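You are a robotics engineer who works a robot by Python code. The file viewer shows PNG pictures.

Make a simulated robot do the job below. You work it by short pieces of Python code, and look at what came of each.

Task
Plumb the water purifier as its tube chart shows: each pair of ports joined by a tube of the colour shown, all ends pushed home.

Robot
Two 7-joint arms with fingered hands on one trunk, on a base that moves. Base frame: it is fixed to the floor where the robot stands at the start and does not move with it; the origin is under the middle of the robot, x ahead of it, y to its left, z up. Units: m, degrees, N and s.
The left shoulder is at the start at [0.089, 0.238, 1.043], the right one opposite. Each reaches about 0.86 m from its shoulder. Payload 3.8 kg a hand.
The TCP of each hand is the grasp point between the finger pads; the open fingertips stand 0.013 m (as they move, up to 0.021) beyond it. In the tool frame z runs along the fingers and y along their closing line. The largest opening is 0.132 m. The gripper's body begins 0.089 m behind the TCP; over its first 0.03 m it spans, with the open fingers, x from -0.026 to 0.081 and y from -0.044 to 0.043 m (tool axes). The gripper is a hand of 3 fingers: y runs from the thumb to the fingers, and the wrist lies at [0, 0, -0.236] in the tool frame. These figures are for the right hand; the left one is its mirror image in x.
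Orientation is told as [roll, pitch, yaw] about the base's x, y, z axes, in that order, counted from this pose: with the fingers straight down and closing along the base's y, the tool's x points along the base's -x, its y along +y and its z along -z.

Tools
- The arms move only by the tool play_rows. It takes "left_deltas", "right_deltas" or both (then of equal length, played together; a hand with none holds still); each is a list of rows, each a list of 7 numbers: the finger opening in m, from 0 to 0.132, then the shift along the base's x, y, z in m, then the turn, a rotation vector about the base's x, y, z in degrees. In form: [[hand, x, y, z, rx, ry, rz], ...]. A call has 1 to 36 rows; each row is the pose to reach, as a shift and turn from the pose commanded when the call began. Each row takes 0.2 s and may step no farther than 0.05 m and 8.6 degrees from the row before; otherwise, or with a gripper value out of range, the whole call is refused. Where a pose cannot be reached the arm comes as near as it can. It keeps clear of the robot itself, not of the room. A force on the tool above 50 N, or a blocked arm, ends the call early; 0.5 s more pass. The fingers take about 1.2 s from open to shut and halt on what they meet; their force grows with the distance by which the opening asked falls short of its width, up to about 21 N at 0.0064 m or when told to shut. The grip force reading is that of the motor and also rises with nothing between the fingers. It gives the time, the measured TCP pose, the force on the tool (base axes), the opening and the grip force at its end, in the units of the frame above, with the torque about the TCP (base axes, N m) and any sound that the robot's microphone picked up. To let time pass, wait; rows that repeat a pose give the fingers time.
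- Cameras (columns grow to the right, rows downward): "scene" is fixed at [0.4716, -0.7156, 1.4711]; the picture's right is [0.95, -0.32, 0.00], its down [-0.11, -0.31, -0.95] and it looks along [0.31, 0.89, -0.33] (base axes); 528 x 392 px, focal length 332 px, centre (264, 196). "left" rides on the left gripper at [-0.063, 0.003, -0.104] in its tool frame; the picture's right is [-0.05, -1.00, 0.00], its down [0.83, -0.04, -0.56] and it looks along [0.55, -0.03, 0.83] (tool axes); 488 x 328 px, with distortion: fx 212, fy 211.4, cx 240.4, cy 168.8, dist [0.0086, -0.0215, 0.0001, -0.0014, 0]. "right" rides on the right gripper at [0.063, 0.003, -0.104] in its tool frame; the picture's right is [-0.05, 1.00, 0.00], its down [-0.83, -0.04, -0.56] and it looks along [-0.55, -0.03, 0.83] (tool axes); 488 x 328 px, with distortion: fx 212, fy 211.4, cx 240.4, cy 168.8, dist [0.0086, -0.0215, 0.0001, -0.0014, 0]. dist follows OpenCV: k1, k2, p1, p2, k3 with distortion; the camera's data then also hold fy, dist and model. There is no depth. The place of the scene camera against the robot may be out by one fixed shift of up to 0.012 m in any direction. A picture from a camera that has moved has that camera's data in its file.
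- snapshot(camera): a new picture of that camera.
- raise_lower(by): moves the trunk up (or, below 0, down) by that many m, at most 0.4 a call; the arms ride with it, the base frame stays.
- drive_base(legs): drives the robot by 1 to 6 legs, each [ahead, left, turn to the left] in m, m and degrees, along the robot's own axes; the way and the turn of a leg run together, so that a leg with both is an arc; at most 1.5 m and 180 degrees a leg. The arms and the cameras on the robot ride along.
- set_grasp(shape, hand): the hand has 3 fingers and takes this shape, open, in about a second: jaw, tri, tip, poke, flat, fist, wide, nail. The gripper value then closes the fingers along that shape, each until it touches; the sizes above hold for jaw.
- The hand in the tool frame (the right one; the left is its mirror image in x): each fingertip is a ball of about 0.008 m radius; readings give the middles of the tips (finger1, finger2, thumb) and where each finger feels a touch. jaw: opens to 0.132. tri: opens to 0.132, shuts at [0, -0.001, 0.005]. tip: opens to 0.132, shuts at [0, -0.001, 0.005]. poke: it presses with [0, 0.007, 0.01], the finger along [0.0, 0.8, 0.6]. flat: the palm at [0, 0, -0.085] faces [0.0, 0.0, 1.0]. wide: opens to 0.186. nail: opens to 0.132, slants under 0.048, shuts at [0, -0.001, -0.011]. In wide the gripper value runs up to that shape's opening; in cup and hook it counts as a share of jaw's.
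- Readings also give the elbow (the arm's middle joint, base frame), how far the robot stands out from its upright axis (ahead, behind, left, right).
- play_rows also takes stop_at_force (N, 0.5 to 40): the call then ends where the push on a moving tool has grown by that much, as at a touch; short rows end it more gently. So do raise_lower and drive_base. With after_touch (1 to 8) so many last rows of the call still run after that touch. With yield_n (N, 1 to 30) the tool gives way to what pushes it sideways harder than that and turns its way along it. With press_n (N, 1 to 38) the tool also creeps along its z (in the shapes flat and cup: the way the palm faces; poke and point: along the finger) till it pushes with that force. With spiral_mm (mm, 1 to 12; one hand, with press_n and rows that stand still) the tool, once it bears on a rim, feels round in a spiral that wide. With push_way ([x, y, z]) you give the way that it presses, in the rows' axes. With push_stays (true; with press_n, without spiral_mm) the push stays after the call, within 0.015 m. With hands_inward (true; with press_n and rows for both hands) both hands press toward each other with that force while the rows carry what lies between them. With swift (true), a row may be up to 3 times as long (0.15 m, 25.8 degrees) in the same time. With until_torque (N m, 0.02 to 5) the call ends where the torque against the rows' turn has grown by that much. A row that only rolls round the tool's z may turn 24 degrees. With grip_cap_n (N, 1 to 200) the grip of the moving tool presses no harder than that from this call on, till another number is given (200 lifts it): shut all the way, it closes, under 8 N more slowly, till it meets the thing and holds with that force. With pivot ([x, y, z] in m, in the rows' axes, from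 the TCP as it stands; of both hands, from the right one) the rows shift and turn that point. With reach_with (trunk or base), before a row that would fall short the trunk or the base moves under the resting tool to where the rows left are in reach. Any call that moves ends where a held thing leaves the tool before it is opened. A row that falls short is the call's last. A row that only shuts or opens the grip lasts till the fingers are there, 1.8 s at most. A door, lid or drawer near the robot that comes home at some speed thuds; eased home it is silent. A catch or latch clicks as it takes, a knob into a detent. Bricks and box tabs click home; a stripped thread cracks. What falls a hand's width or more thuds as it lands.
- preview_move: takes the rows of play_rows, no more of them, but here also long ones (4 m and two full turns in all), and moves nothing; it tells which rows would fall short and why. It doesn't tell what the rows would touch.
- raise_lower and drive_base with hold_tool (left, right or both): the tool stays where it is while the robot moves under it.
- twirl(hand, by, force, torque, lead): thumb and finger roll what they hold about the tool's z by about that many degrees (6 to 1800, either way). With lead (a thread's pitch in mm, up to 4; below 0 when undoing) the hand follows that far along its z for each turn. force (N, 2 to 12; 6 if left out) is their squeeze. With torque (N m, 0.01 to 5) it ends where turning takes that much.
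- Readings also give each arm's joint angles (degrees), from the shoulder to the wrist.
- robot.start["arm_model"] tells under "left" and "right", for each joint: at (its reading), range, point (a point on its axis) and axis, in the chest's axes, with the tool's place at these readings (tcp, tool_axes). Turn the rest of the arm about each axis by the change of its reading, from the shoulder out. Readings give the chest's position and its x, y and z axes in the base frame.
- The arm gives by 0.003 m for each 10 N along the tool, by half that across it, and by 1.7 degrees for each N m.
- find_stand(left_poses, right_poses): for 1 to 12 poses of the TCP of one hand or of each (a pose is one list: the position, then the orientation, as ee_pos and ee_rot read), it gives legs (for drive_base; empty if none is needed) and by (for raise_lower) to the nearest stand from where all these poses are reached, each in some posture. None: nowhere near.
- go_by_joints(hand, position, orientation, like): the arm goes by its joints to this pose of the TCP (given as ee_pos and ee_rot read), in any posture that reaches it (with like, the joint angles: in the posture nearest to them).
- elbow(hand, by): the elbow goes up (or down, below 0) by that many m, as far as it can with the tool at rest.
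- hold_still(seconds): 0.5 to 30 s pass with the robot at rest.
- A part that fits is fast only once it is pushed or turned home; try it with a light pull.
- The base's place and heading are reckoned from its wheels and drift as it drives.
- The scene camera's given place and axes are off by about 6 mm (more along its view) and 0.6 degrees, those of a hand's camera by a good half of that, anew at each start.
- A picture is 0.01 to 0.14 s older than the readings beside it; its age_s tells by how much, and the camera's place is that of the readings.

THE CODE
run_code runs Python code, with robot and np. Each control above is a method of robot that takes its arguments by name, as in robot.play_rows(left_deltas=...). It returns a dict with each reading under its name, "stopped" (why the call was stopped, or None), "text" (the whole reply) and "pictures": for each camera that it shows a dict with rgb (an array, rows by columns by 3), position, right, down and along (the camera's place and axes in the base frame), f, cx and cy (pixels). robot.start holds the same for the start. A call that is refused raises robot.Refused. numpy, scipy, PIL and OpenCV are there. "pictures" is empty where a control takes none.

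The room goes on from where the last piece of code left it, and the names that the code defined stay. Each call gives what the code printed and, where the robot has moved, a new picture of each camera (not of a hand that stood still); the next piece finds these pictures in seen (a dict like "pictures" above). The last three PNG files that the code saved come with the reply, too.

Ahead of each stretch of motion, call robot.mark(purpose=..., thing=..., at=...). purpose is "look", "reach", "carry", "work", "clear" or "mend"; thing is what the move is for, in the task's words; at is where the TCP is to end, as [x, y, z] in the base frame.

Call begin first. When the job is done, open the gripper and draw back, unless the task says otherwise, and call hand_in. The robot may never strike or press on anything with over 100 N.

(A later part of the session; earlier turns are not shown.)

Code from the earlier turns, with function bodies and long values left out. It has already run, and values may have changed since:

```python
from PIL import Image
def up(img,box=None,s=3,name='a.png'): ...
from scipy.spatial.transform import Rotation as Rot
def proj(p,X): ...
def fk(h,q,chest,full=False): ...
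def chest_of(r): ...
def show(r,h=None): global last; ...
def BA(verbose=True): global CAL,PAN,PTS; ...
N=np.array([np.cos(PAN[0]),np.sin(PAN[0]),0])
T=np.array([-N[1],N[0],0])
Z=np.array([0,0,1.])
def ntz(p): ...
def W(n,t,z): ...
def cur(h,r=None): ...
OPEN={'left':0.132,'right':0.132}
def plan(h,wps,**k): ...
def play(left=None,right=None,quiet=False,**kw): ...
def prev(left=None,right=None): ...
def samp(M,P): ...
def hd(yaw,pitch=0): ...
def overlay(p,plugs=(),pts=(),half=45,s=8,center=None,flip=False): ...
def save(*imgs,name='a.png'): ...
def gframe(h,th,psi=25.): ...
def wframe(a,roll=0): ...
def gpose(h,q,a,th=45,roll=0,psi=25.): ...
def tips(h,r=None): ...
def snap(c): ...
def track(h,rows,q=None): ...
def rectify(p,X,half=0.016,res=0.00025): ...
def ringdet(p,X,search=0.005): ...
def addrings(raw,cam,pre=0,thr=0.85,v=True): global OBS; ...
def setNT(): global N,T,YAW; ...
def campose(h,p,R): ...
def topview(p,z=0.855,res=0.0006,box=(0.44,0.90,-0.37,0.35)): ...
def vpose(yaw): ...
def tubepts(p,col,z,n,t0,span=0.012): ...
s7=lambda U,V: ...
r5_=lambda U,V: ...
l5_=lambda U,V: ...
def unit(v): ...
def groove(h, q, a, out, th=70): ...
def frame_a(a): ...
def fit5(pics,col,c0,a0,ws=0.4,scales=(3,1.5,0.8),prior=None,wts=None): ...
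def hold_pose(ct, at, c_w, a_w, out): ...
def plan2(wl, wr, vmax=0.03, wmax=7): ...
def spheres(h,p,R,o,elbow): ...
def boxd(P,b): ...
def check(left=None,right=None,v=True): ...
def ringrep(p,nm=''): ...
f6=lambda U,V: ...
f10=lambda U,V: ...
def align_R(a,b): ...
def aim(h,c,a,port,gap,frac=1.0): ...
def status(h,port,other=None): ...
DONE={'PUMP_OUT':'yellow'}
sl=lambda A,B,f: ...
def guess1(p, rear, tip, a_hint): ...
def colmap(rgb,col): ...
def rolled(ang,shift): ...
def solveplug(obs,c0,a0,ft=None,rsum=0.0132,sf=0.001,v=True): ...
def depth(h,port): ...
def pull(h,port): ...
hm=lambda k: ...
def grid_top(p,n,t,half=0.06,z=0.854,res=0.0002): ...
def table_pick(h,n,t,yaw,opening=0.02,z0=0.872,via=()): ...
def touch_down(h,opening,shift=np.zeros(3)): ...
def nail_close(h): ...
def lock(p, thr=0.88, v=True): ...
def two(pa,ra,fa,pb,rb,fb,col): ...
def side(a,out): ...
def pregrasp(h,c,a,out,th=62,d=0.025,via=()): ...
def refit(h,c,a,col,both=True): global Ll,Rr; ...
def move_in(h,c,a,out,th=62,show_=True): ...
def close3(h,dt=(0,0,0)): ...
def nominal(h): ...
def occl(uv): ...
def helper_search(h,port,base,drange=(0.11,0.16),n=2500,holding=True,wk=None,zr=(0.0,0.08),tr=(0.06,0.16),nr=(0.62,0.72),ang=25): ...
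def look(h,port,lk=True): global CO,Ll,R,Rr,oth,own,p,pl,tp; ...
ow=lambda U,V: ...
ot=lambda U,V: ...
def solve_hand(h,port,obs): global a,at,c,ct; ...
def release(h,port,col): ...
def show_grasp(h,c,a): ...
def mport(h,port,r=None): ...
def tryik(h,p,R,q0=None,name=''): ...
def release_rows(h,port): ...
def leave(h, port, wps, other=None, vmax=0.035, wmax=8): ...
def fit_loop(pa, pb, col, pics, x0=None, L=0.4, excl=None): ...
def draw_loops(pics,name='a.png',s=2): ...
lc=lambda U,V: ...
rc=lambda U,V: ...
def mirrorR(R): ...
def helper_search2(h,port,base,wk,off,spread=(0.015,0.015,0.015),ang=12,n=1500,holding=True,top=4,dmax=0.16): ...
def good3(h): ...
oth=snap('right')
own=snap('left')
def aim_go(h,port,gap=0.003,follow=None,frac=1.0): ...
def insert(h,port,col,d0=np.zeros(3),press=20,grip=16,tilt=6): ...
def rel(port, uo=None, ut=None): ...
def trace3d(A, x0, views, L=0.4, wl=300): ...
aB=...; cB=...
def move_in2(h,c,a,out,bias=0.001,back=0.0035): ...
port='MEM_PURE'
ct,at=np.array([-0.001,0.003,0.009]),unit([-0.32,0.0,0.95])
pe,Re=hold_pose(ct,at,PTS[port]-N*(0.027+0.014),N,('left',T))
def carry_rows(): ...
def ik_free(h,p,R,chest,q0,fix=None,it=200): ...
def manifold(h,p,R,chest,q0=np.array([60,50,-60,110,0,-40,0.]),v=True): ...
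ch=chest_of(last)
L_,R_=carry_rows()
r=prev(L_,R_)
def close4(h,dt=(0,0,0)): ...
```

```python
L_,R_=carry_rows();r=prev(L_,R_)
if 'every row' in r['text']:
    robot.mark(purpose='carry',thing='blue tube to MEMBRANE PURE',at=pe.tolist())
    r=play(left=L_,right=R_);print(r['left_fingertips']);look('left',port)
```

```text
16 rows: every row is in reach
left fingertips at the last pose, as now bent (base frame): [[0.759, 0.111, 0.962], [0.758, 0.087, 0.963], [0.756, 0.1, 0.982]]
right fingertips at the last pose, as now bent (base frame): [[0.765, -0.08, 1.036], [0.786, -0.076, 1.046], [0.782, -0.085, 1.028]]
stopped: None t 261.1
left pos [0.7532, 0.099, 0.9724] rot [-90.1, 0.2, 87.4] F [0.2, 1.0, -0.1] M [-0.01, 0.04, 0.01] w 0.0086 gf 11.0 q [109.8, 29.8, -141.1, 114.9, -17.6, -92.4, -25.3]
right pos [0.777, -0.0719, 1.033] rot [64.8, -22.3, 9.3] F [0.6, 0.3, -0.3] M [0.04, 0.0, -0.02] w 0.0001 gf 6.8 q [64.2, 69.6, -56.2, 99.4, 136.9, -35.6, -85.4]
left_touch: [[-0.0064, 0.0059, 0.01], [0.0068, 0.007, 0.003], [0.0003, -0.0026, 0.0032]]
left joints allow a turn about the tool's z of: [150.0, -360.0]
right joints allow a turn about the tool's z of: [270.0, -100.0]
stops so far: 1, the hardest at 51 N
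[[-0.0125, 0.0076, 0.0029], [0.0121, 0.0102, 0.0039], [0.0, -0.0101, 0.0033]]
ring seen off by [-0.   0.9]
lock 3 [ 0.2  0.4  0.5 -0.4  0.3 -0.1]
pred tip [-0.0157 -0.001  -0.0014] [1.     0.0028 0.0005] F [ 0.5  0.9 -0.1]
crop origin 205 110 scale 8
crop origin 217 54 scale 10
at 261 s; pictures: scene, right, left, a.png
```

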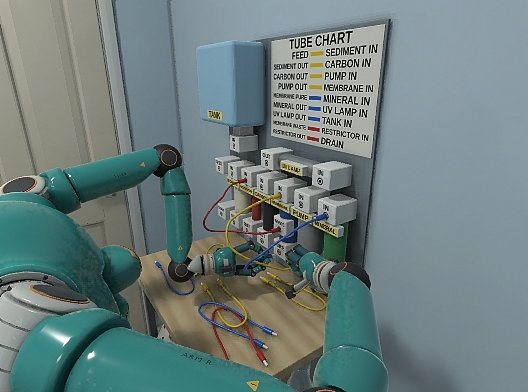

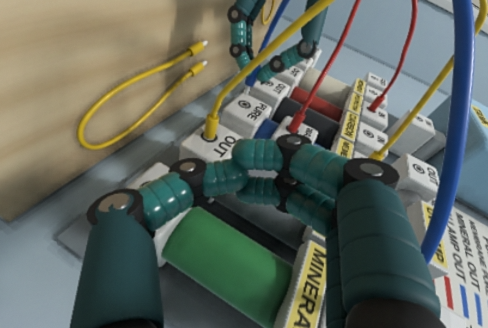

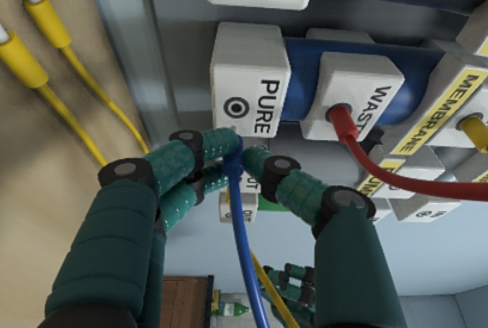

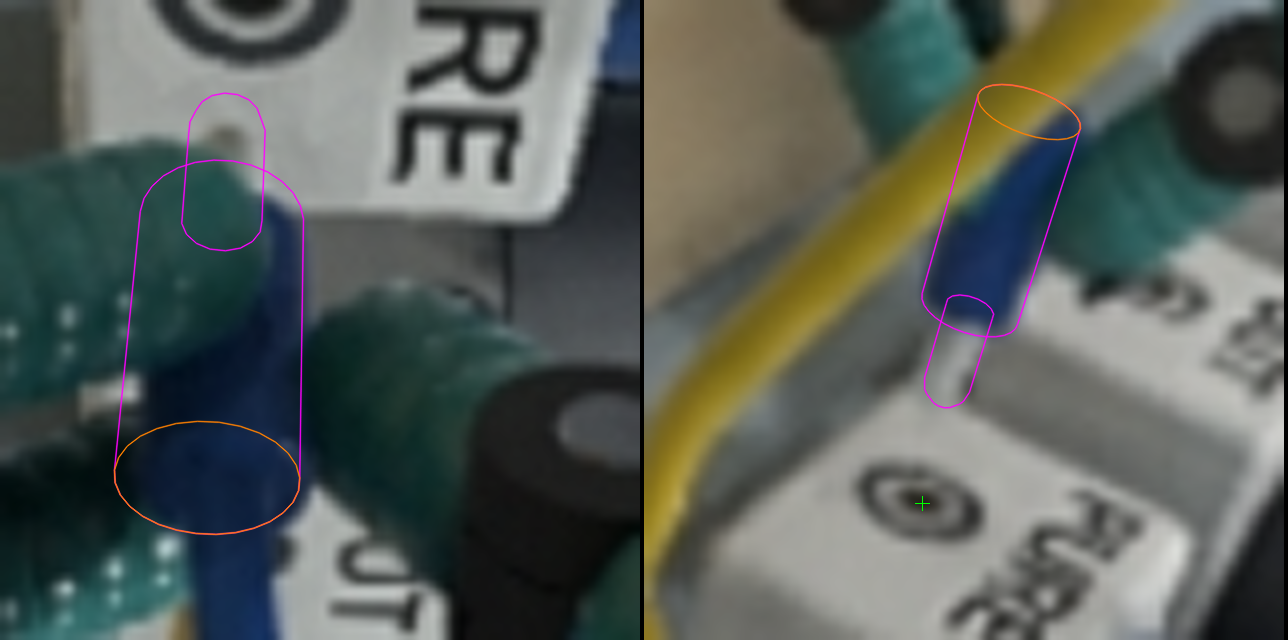

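```python
solve_hand('left',port,[(own,'ball',ow(226,161),0.6),(own,'rear',ow(222,480),0.7),(own,'front',ow(226,245),1.0),(oth,'front',ot(968,305),0.5),(oth,'axis',ot(948,370),0.5),(oth,'axis',ot(1020,170),0.8)])
import shutil;shutil.copy('a.png','b.png')
aim_go('left',port,gap=0.003)
```

```text
res [-0.   0.1 -0.3  0.1 -0.2 -0.3  0.4  0.2 -0.2 -0.1  0.5  0.6 -0.7]
auto shift [ 0.0001 -0.0009 -0.0006] 0.201
in hand [-0.0006  0.0024  0.0081] [-0.2275  0.0253  0.9734] dir [ 0.9954 -0.0924 -0.0244] tip [-0.0168 -0.0037 -0.0015]
crop origin 205 110 scale 8
crop origin 217 54 scale 10
stopped: None t 264.4
left pos [0.7675, 0.1037, 0.9735] rot [-91.0, -0.2, 92.6] F [-0.2, 0.1, -0.6] M [0.0, 0.02, 0.02] w 0.0073 gf 10.5 q [105.3, 31.4, -134.1, 111.7, -15.1, -92.6, -32.0]
left_touch: [[-0.0053, 0.0052, 0.008], [0.0063, 0.0068, 0.0028], [0.001, -0.0036, 0.0034]]
left joints allow a turn about the tool's z of: [150.0, -350.0]
stops so far: 1, the hardest at 51 N
[[-0.012, 0.0082, 0.0038], [0.0121, 0.0102, 0.0039], [0.0, -0.0101, 0.0033]]
lock 2 [ 0.1 -0.1  0.2 -0.3  0.2  0.1]
pred tip [-0.0014  0.0001  0.0002] [ 1.     -0.0018 -0.0075] F [-0.2  0.2 -0.6]
crop origin 205 110 scale 8
crop origin 216 64 scale 10
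at 265 s; pictures: scene, left, b.png, a.png
```

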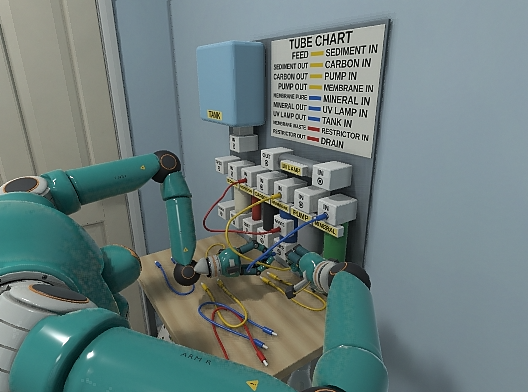

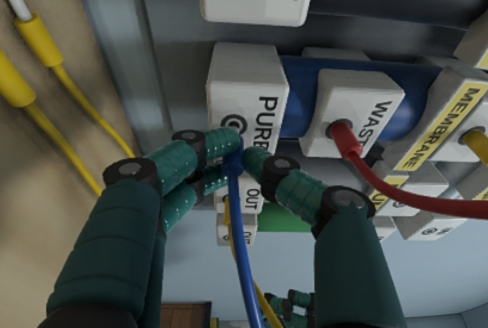

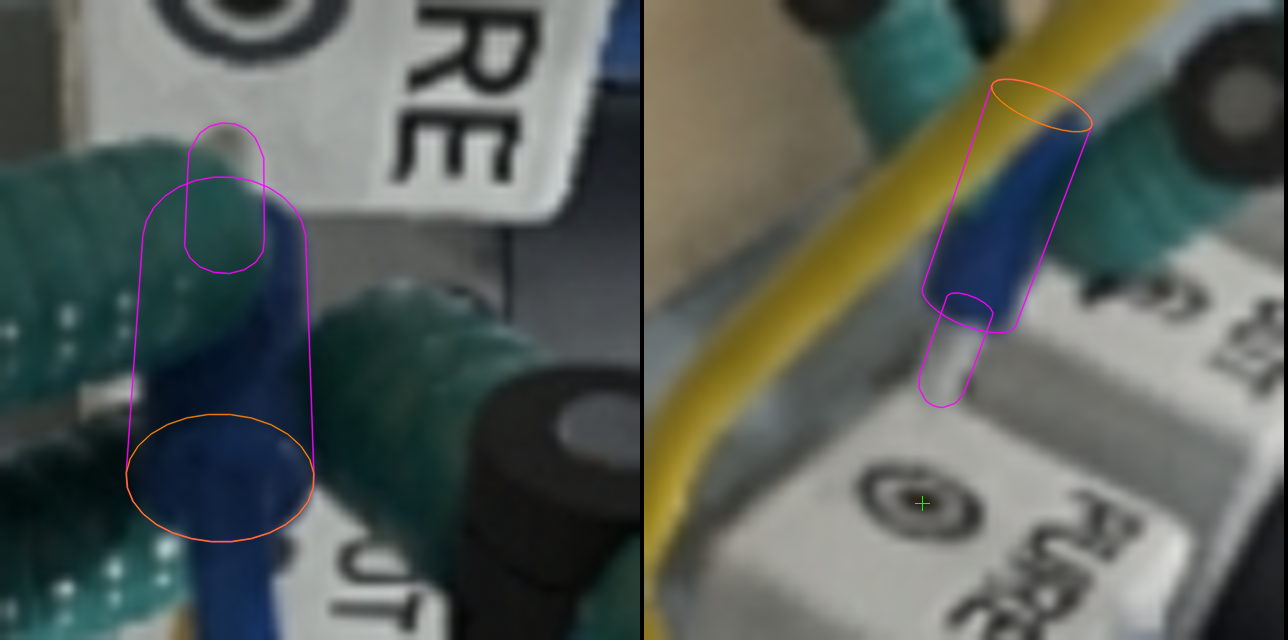

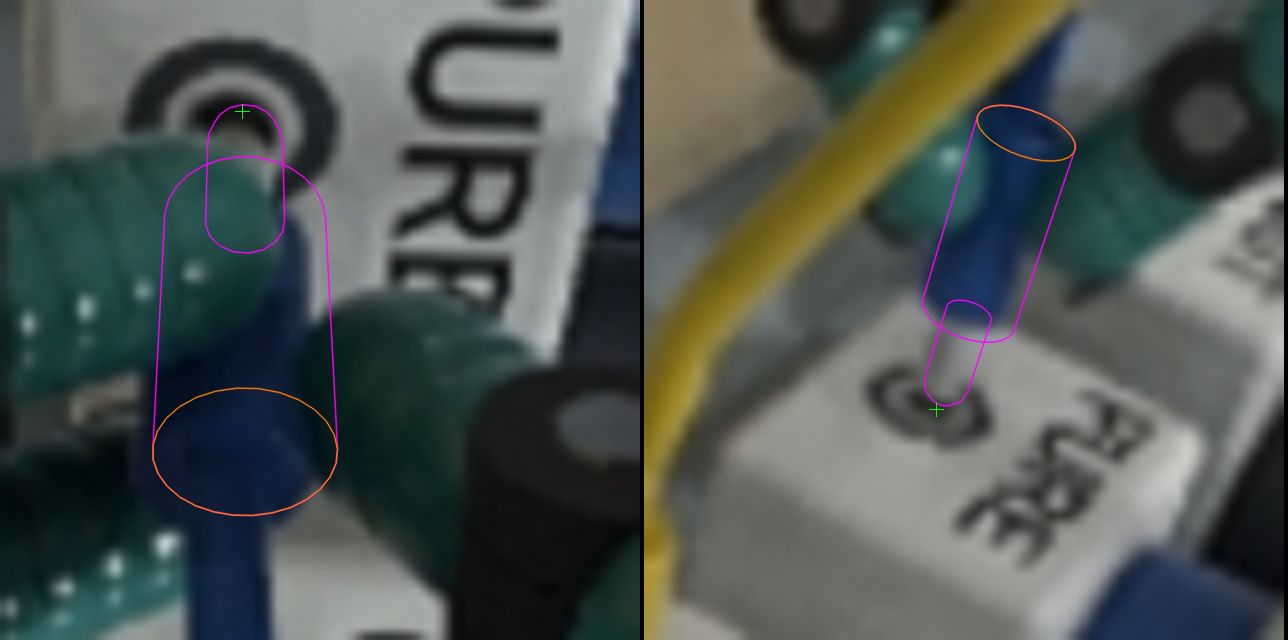

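```python
solve_hand('left',port,[(own,'ball',ow(231,157),0.6),(own,'rear',ow(224,474),0.7),(own,'front',ow(228,243),1.0),(oth,'front',ot(962,306),0.5),(oth,'axis',ot(943,370),0.5),(oth,'rear',ot(1020,125),0.8)])
rel(port,ow(232,124),ot(928,405))
```

```text
res [ 0.2  0.1  0.3 -0.1  0.3 -0.6 -0.1 -0.3 -0.3 -0.3 -0.4  0.3 -0.5  0.4]
auto shift [-0.0004 -0.0003 -0.0005] 0.203
in hand [0.0004 0.0036 0.0072] [-0.2284  0.0189  0.9734] dir [ 1.     -0.0009 -0.0011] tip [-0.0026 -0.0006 -0.0008]
crop origin 205 110 scale 8
crop origin 216 64 scale 10
hole by own [ 0.     -0.0013 -0.0009] tip vs it [-0.0026  0.0006  0.    ]
hole by other [-0.      0.     -0.0014] tip vs it [-0.0026 -0.0007  0.0006]
at 265 s; pictures: a.png
```

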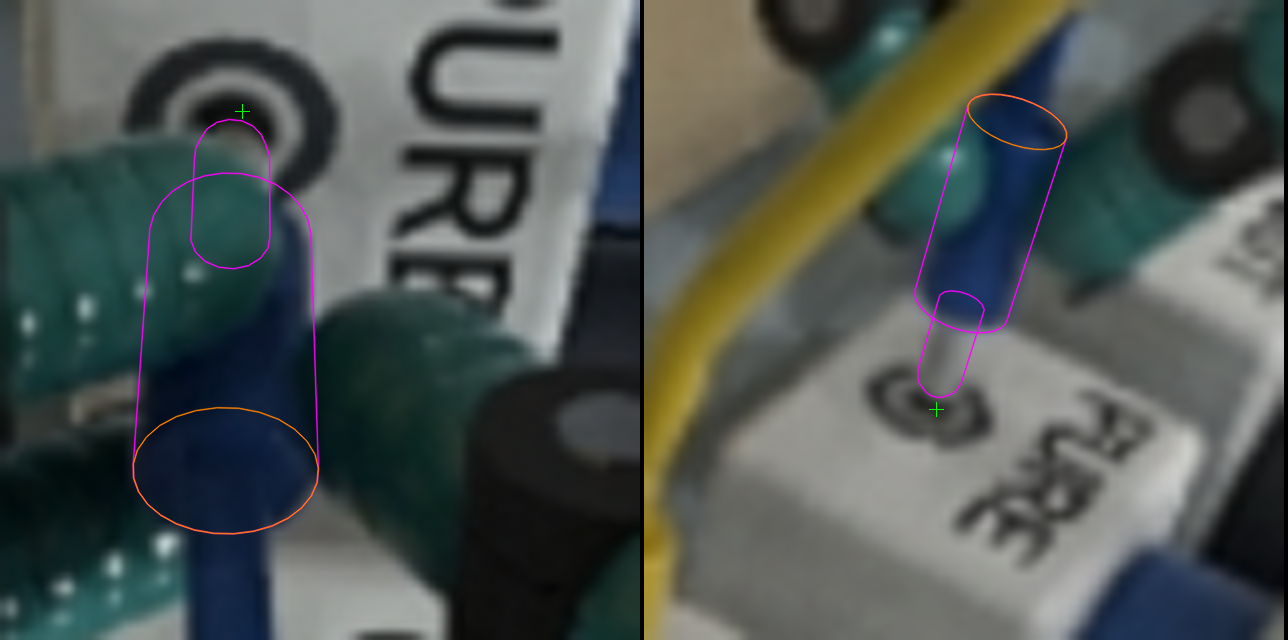

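```python
ok=insert('left',port,'blue',d0=W(0,0.0,-0.0002),tilt=4);print(ok)
look('left',port,lk=False)
```

```text
stopped: stopped in row 5 (left hand): the force on the tool changed by as much as was asked; the commanded pose now lies on the row's line, as far along as the tool got t 266.3
left pos [0.7754, 0.1057, 0.9724] rot [-91.1, -0.2, 92.5] F [1.5, 0.8, 0.8] M [0.02, 0.04, 0.07] w 0.0053 gf 10.4 q [102.8, 34.3, -130.2, 110.4, -17.6, -89.8, -35.7]
left_touch: [[-0.0067, 0.0052, 0.0113], [0.0073, 0.0061, 0.0035], [-0.0003, -0.0033, 0.0021]]
left joints allow a turn about the tool's z of: [150.0, -350.0]
stops so far: 1, the hardest at 51 N
stopped in row 5 (left hand): the force on the tool changed by as much as was asked; the commanded pose now lies on the row's line, as far along as the tool got
depth [ 0.0056 -0.0009 -0.0019] [[-0.012, 0.0082, 0.0038], [0.0117, 0.0109, 0.0049], [0.0, -0.0101, 0.0033]]
F [1.7 0.4 0.8] Mport [0.031 0.062 0.056]
stopped: None t 268.4
left pos [0.7841, 0.1081, 0.9725] rot [-90.9, -0.4, 96.5] F [-15.9, -1.0, 2.5] M [0.0, 0.04, 0.07] w 0.005 gf 16.3 q [102.0, 32.6, -127.6, 107.6, -13.0, -90.4, -37.7]
left_mean force: [-14.41, -1.61, 3.45]
left_touch: [[-0.007, 0.0032, 0.0104], [0.0067, 0.0059, 0.0038], [-0.0006, -0.0017, 0.0021]]
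right_mean force: [0.15, 0.04, 0.0]
left joints allow a turn about the tool's z of: [150.0, -330.0]
heard: snap
stops so far: 1, the hardest at 51 N
depth [ 0.0147  0.0014 -0.0019] [[-0.0122, 0.0053, 0.0025], [0.0126, 0.0089, 0.0044], [0.0002, -0.0077, 0.0022]]
F [-15.6   3.4   2.5] Mport [0.008 0.071 0.008]
stopped: None t 269.8
left pos [0.7828, 0.1076, 0.9747] rot [-91.2, -0.5, 96.7] F [3.9, 0.7, 1.1] M [0.01, -0.02, 0.01] w 0.0027 gf 12.0 q [101.9, 32.8, -127.4, 108.6, -13.3, -91.7, -38.2]
left_mean force: [1.19, 0.38, 1.49]
left_touch: [[-0.0049, 0.0031, 0.0037], [0.0066, 0.0067, 0.0041], [-0.0005, -0.0018, 0.0027]]
right_mean force: [0.08, -0.08, -0.07]
left joints allow a turn about the tool's z of: [150.0, -330.0]
stops so far: 1, the hardest at 51 N
pulled: depth [0.0133 0.0014 0.0005] F [ 3.9 -0.4  1.1]
True
lock 1 [ 0.1 -0.1  0.2 -0.3  0.2  0.2]
pred tip [0.0133 0.0014 0.0005] [0.9975 0.0706 0.0035] F [ 3.9 -0.4  1.1]
crop origin 205 110 scale 8
crop origin 213 73 scale 10
at 270 s; pictures: scene, left, a.png
```

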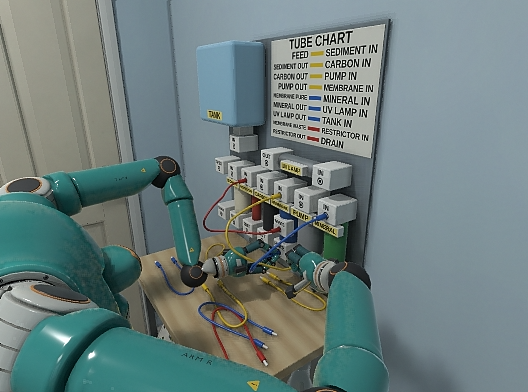

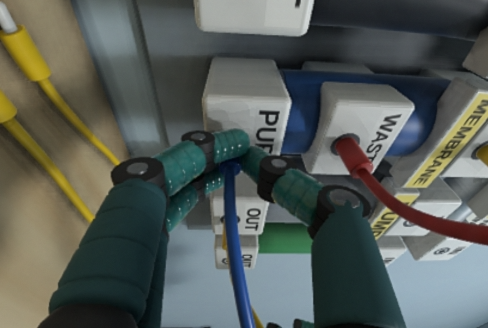

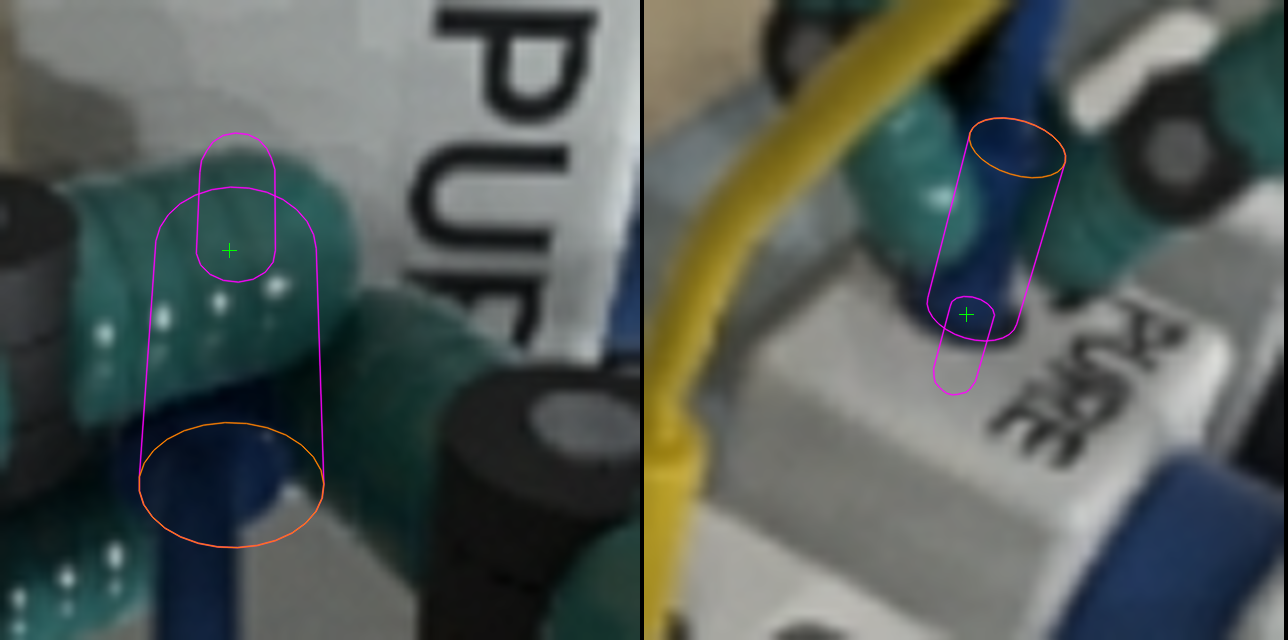

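```python
Rr=snap('right');Ll=snap('left');S=snap('scene')
save(grid_top(Rr,0.81,-0.22,half=0.08,res=0.00025),name='a.png');up(S['rgb'],(150,170,380,392),4.5,'s.png')
# lower edge of the MINERAL OUT block
print([ntz(x).round(3) for x in [PTS['MIN_OUT']]]);o=rectify(Rr,PTS['PUMP_OUT'],0.05,0.00025);Image.fromarray(o).save('b.png')
```

```text
[array([ 0.803, -0.291,  0.97 ])]
at 272 s; pictures: a.png, s.png, b.png
```

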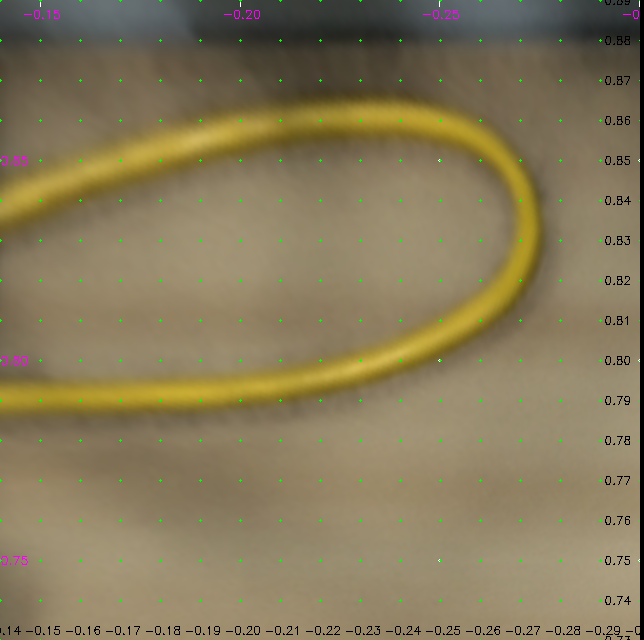

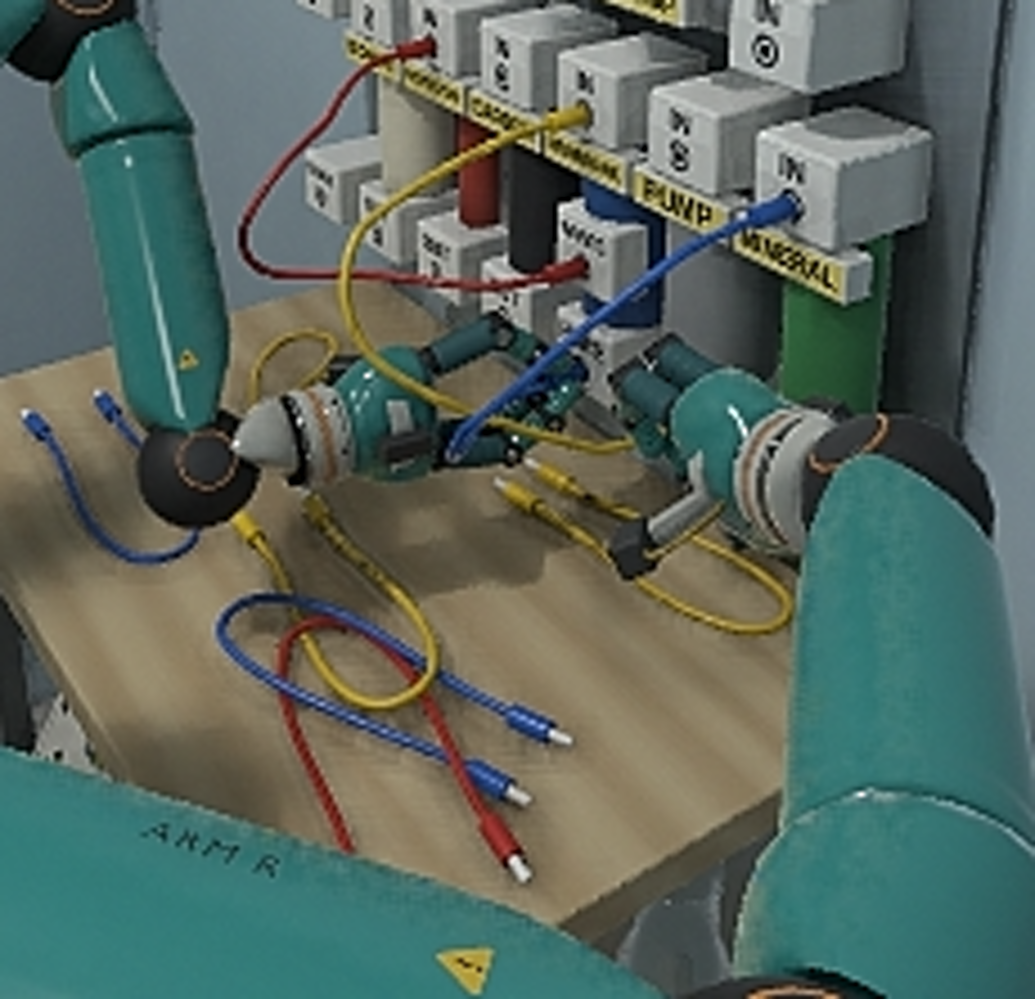

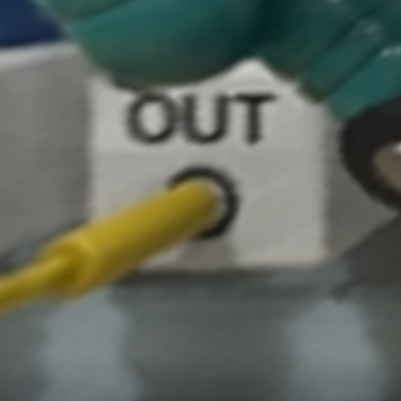

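```python
def seat(p,k,half=22,s=12):
    return overlay(p,[],[],half=half,s=s,center=proj(p,PTS[k]-N*0.008)[0]),overlay(p,[(PTS[k]-N*0.013,N)],[PTS[k]],half=half,s=s,center=proj(p,PTS[k]-N*0.008)[0])
Rl=lock(Rr);a1,a2=seat(Rl,'PUMP_OUT');b1,b2=seat(Rl,'MEM_WASTE');c1,c2=seat(Ll,'MEM_WASTE')
save(a1,a2,name='a.png');save(b1,c1,c2,name='b.png')
```

```text
lock 1 [ 0.1 -0.1  0.2 -0.3  0.2  0.2]
crop origin 188 108 scale 12
crop origin 188 108 scale 12
crop origin 272 102 scale 12
crop origin 272 102 scale 12
crop origin 326 131 scale 12
crop origin 326 131 scale 12
at 272 s; pictures: a.png, b.png
```

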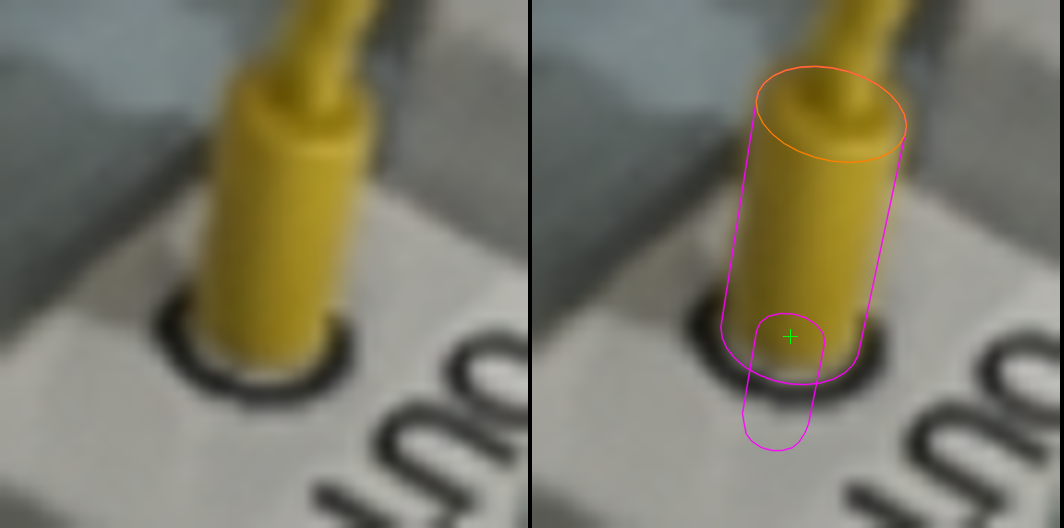

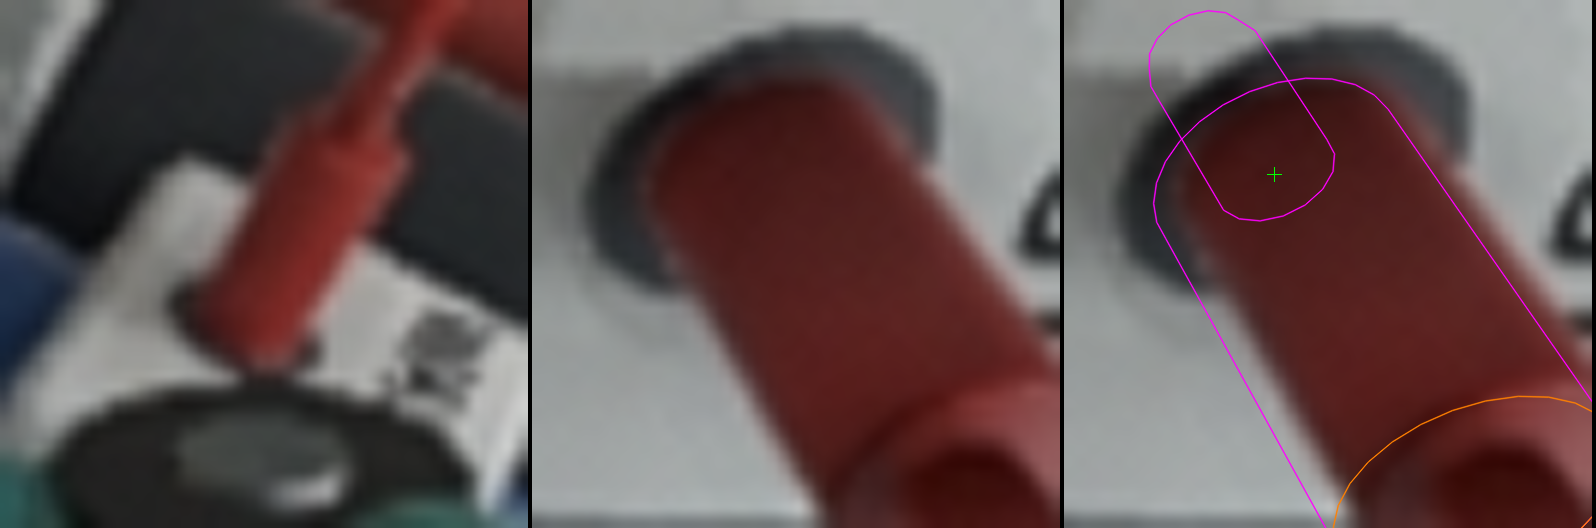

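```python
def leave(h,port,wps,other=None,vmax=0.035,wmax=8,first=None):
    d,r0=release_rows(h,port);p,R=cur(h);o='left' if h=='right' else 'right';keep=OPEN[h];OPEN[h]=0.03
    cs=side(N,R[:,0]*(1 if h=='right' else -1));r0=[[0.018,*(d*0.5),0,0,0],[0.03,*(d-N*0.001),0,0,0]]
    w1=[(p+d-N*0.018+cs*0.022 if first is None else p+d+first,R,0.03)]+list(wps)
    if other is None: rows={h:r0+plan(h,w1,vmax=vmax,wmax=wmax)}
    else:
        w={h:w1,o:list(other)};L_,R_=plan2(w['left'],w['right'],vmax=vmax,wmax=wmax);rows={'left':L_,'right':R_}
        rows[h]=r0+rows[h];rows[o]=[[OPEN[o],0,0,0,0,0,0]]*2+rows[o]
    OPEN[h]=keep;return rows
g_=np.radians(38);zc=N*np.sin(g_)+T*np.cos(g_);xc=-N*np.cos(g_)+T*np.sin(g_);Rc=np.c_[xc,np.cross(zc,xc),zc]
Pc=PTS['PUMP_OUT']-N*0.0225;pc=Pc+zc*0.0095-Rc[:,1]*(-0.0015);print(ntz(Rc[:,1]))
pL,RL=cur('left');pR,RR=cur('right');Rg=groove('left',W(0.53,0.14,1.0),unit(-Z+0.2*N),unit(T+0.3*N),62)[1]
wl=[(W(0.72,-0.06,0.955),sl(RL,Rg,0.08),0.03),(W(0.625,-0.04,0.935),sl(RL,Rg,0.42),0.03),(W(0.545,-0.075,0.97),Rg,0.03)]
pre=pc-zc*0.036
wr=[(pR*0.8+pre*0.2,sl(RR,Rc,0.2),0.01),(pR*0.5+pre*0.5-T*0.005,sl(RR,Rc,0.55),0.025),(pre-zc*0.01,sl(RR,Rc,0.9),0.034),(pre,Rc,0.034)]
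rows=leave('left',port,wl,wr);check(**rows);r=prev(**rows)
```

```text
[0. 0. 1.]
sleeve in tool [-0.0002  0.004   0.0077]
left end q [ 132.   68. -132.  132.  116.  -24. -139.] ok False min|j6| 10.0 {'low': (0.02, 'kn', 0)} {'low': (0.005, 'tip', 0)}
right end q [ 41.  46. -44.  99. 144.  -4. -90.] ok True min|j6| 4.0 {'low': (0.025, 'kn', 15)} {'low': (0.018, 'tip', 15)}
rows 16 hand-hand (0.148, 'kn', 'tip', 0) TCP dist max/end 0.264 0.264
16 rows: every row is in reach
left fingertips at the last pose, as now bent (base frame): [[0.541, 0.086, 0.961], [0.532, 0.064, 0.967], [0.55, 0.075, 0.967]]
right fingertips at the last pose, as now bent (base frame): [[0.781, -0.011, 0.974], [0.803, -0.02, 0.974], [0.791, -0.017, 0.965]]
at 274 s; pictures: scene
```

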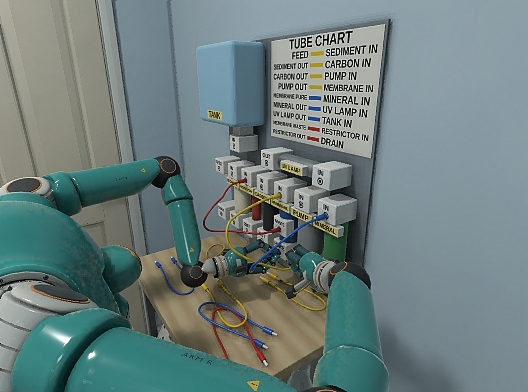

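```python
wl=[(W(0.725,-0.065,0.957),sl(RL,Rg,0.06),0.03),(W(0.66,-0.04,0.94),sl(RL,Rg,0.28),0.03),(W(0.595,-0.05,0.94),sl(RL,Rg,0.55),0.03)]
rows=leave('left',port,wl,wr);check(**rows);r=prev(**rows)
if 'every row' in r['text']:
    DONE[port]='blue';robot.mark(purpose='mend',thing='yellow tube at PUMP OUT',at=pc.tolist())
    r=play(**rows)
    Rr=snap('right');Ll=snap('left');ringrep(Rr,'R');a1,a2=seat(Rr,'PUMP_OUT',half=30,s=9);b1,b2=seat(Ll,'MEM_PURE',half=30,s=9);save(a1,a2,b1)
```

```text
sleeve in tool [-0.0002  0.004   0.0077]
left end q [ 126.   56. -147.  144.   -9.  -51.  -30.] ok False min|j6| 51.0 {'low': (0.02, 'kn', 0)} {'low': (0.005, 'tip', 0)}
right end q [ 41.  46. -44.  99. 144.  -4. -90.] ok True min|j6| 4.0 {'low': (0.025, 'kn', 11)} {'low': (0.018, 'tip', 11)}
rows 12 hand-hand (0.148, 'kn', 'tip', 0) TCP dist max/end 0.244 0.244
12 rows: left hand would fall short: row 11, 12 (row 11: joint 3, 4 at its end (1 is at the shoulder); short by 0.019 m and 6.0 degrees; another posture of the arm reaches the last pose; with reach_with the robot looks for a place from which the rows are in reach)
left fingertips at the last pose, as now bent (base frame): [[0.584, 0.125, 0.933], [0.579, 0.101, 0.93], [0.591, 0.114, 0.942]]
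right fingertips at the last pose, as now bent (base frame): [[0.781, -0.011, 0.974], [0.803, -0.02, 0.974], [0.791, -0.017, 0.965]]
at 277 s; pictures: scene
```

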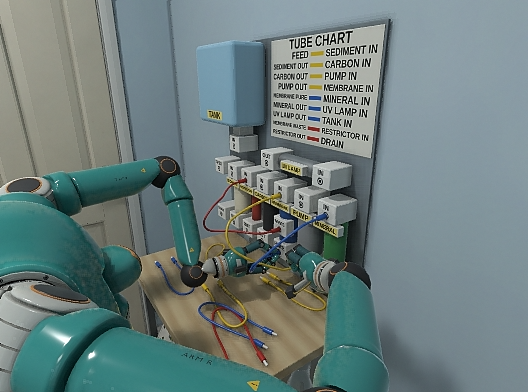

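```python
wl=[(W(0.73,-0.068,0.957),sl(RL,Rg,0.06),0.03),(W(0.68,-0.055,0.935),sl(RL,Rg,0.25),0.03),(W(0.635,-0.07,0.92),sl(RL,Rg,0.48),0.03)]
rows=leave('left',port,wl,wr);check(**rows);r=prev(**rows)
if 'every row' in r['text']:
    DONE[port]='blue';robot.mark(purpose='mend',thing='yellow tube at PUMP OUT',at=pc.tolist())
    r=play(**rows)
    Rr=snap('right');Ll=snap('left');ringrep(Rr,'R');a1,a2=seat(Rr,'PUMP_OUT',half=30,s=9);b1,b2=seat(Ll,'MEM_PURE',half=30,s=9);save(a1,a2,b1)
```

```text
sleeve in tool [-0.0002  0.004   0.0077]
left end q [ 115.   52. -138.  139.   -6.  -61.  -35.] ok True min|j6| 61.0 {'table': (0.033, 'kn', 10), 'low': (0.02, 'kn', 0)} {'low': (0.005, 'tip', 0)}
right end q [ 41.  46. -44.  99. 144.  -4. -90.] ok True min|j6| 4.0 {'low': (0.025, 'kn', 10)} {'low': (0.018, 'tip', 10)}
rows 11 hand-hand (0.148, 'kn', 'tip', 0) TCP dist max/end 0.206 0.206
11 rows: every row is in reach
left fingertips at the last pose, as now bent (base frame): [[0.628, 0.117, 0.913], [0.624, 0.092, 0.909], [0.634, 0.106, 0.923]]
right fingertips at the last pose, as now bent (base frame): [[0.781, -0.011, 0.974], [0.803, -0.02, 0.974], [0.791, -0.017, 0.965]]
stopped: None t 281.4
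left pos [0.627, 0.1048, 0.9179] rot [-53.0, 9.6, 86.2] F [0.2, 0.7, 0.2] M [-0.06, 0.0, -0.03] w 0.0309 gf 0.0 q [105.6, 58.7, -126.8, 139.3, -3.3, -60.0, -47.1]
right pos [0.7958, -0.0053, 0.9711] rot [90.2, 0.1, -22.4] F [0.9, 0.0, 1.8] M [0.01, 0.0, 0.0] w 0.0301 gf 0.1 q [39.9, 45.8, -43.1, 99.5, 139.0, -4.3, -85.0]
left joints allow a turn about the tool's z of: [150.0, -350.0]
right joints allow a turn about the tool's z of: [280.0, -120.0]
stops so far: 1, the hardest at 51 N
R PUMP_IN 0.96 [-1.6 -1.1]; R MIN_OUT 0.97 [-1.8 -1.5]; 
crop origin 212 117 scale 9
crop origin 212 117 scale 9
crop origin 359 76 scale 9
crop origin 359 76 scale 9
at 281 s; pictures: scene, right, left, a.png
```

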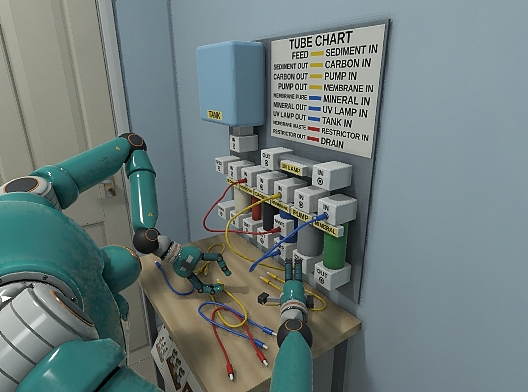

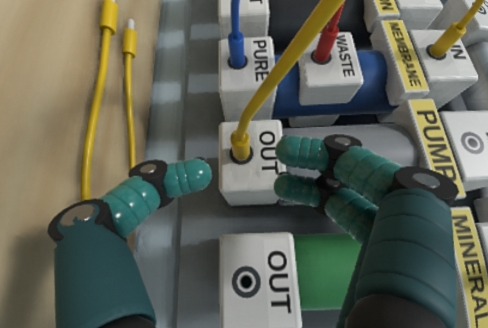

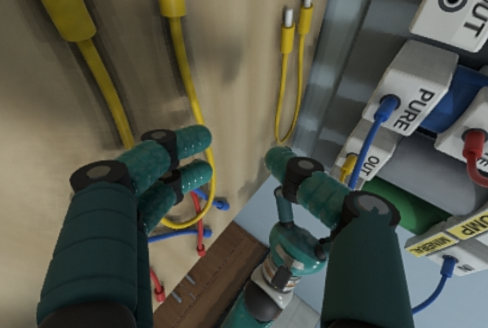

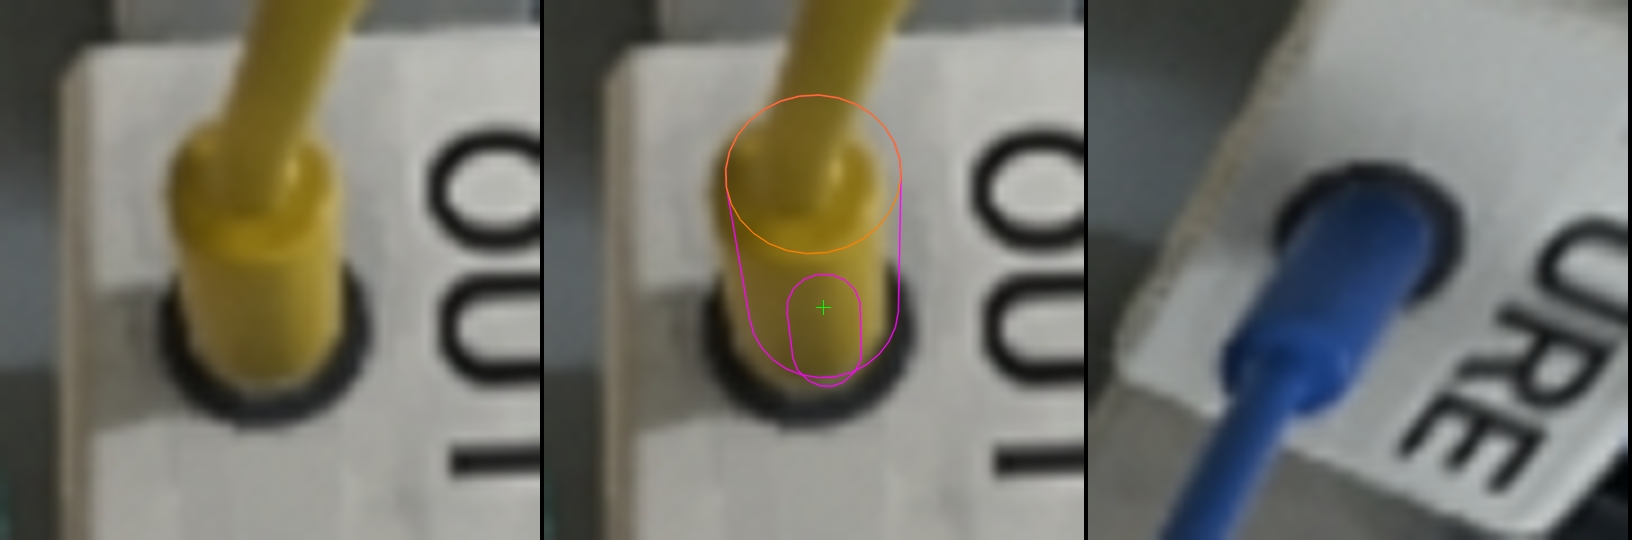

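```python
pc2=pc+W(0,-0.0015,-0.0013);pR,RR=cur('right');d=pc2-pR
rows=plan('right',[(pc2,Rc,0.024)],vmax=0.014);w=rows[-1][1:]
r=play(right=rows+[[0.016]+w,[0.010]+w,[0.004]+w,[0.004]+w],grip_cap_n=12);print(r['right_fingertips']);mport('right','PUMP_OUT')
Rr=snap('right');save(overlay(Rr,[(PTS['PUMP_OUT']-N*0.014,N)],tips('right'),half=44,s=7,center=(245,165)))
```

```text
stopped: None t 284.9
right pos [0.81, 0.0268, 0.9693] rot [90.1, 0.0, -22.0] F [0.5, -1.4, 0.3] M [0.01, -0.05, -0.02] w 0.0085 gf 8.3 q [44.2, 41.2, -44.8, 93.4, 137.6, -5.0, -84.4]
left_mean force: [0.13, -0.11, 0.11]
right_mean force: [-0.12, -0.43, 0.02]
right_touch: [[0.0068, 0.0063, -0.0096], [-0.007, 0.0071, -0.0041], [-0.0003, -0.0059, -0.0089]]
right joints allow a turn about the tool's z of: [280.0, -120.0]
stops so far: 1, the hardest at 51 N
[[0.0125, 0.0113, -0.0122], [-0.0117, 0.0122, -0.0112], [0.0003, -0.012, -0.0136]]
F [ 0.1 -1.5  0.3] Mport [-0.003 -0.045  0.01 ]
crop origin 201 121 scale 7
at 285 s; pictures: scene, right, a.png
```

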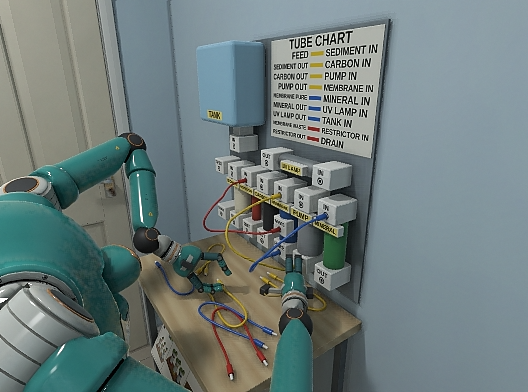

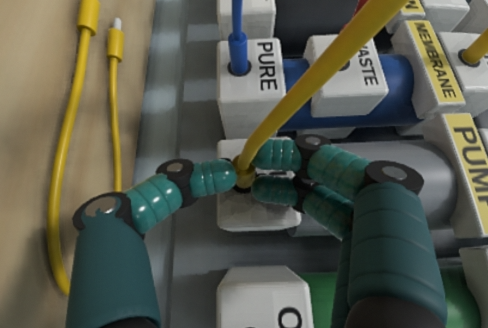

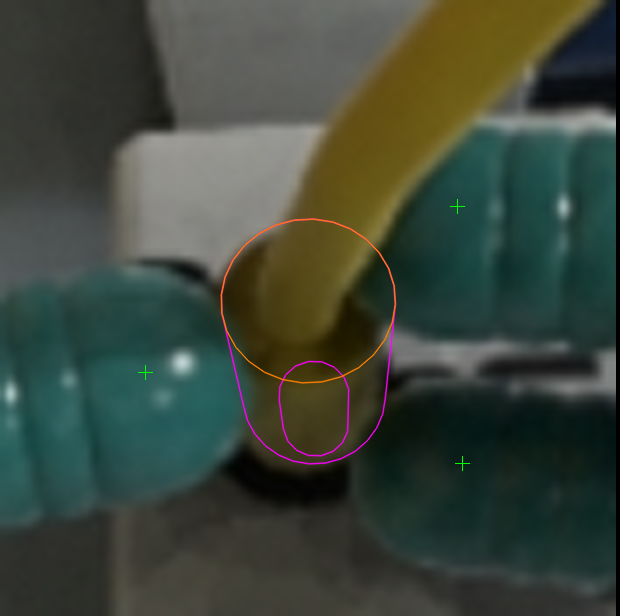

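```python
robot.mark(purpose='work',thing='yellow tube into PUMP OUT',at=(cur('right')[0]+N*0.002).tolist())
p0=cur('right')[0]
r=play(right=[[0,0,0,0,0,0,0]]*7,press_n=17,push_way=N.tolist(),grip_cap_n=16);print(ntz(cur('right')[0]-p0),r['right_fingertips']);mport('right','PUMP_OUT')
Rr=snap('right');i1=overlay(Rr,[],[],half=44,s=7,center=(245,165))
r=play(right=[[0,0,0,0,0,0,0]]*5,press_n=4,push_way=(-N).tolist(),grip_cap_n=14);print(ntz(cur('right')[0]-p0),r['right_fingertips']);mport('right','PUMP_OUT')
Rr=snap('right');save(i1,overlay(Rr,[],[],half=44,s=7,center=(245,165)))
```

```text
stopped: None t 287.1
right pos [0.8113, 0.0287, 0.9698] rot [90.0, 0.2, -21.5] F [-16.4, -7.4, 0.4] M [0.0, 0.0, -0.16] w 0.0078 gf 15.4 q [44.6, 40.3, -44.3, 91.6, 137.2, -6.6, -84.0]
left_mean force: [0.11, -0.14, -0.06]
right_mean force: [-14.87, -7.05, 0.09]
right_touch: [[0.0074, 0.0073, -0.0112], [-0.0071, 0.0073, -0.0034], [-0.0033, -0.0059, -0.0084]]
right joints allow a turn about the tool's z of: [280.0, -110.0]
stops so far: 1, the hardest at 51 N
[0.0018 0.0015 0.0005] [[0.0125, 0.0106, -0.0127], [-0.0117, 0.0122, -0.0112], [0.0003, -0.012, -0.0136]]
F [-17.8  -2.6   0.4] Mport [0.003 0.006 0.021]
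crop origin 201 121 scale 7
stopped: None t 288.5
right pos [0.8109, 0.0268, 0.9695] rot [90.0, 0.0, -22.1] F [5.5, 0.9, -0.6] M [0.0, -0.02, 0.0] w 0.004 gf 14.4 q [44.1, 41.2, -44.8, 93.5, 136.5, -4.8, -83.3]
left_mean force: [0.14, 0.03, -0.04]
right_mean force: [1.03, -0.49, 0.23]
right_touch: [[0.0059, 0.0068, -0.007], [-0.0073, 0.007, -0.0016], [-0.0029, -0.0059, -0.0076]]
right joints allow a turn about the tool's z of: [280.0, -120.0]
stops so far: 1, the hardest at 51 N
[ 0.0009 -0.0002  0.0002] [[0.0112, 0.01, -0.0113], [-0.0123, 0.0118, -0.01], [-0.0002, -0.0107, -0.012]]
F [ 5.5 -0.6 -0.6] Mport [-0.009 -0.032 -0.019]
crop origin 201 121 scale 7
at 289 s; pictures: scene, right, a.png
```

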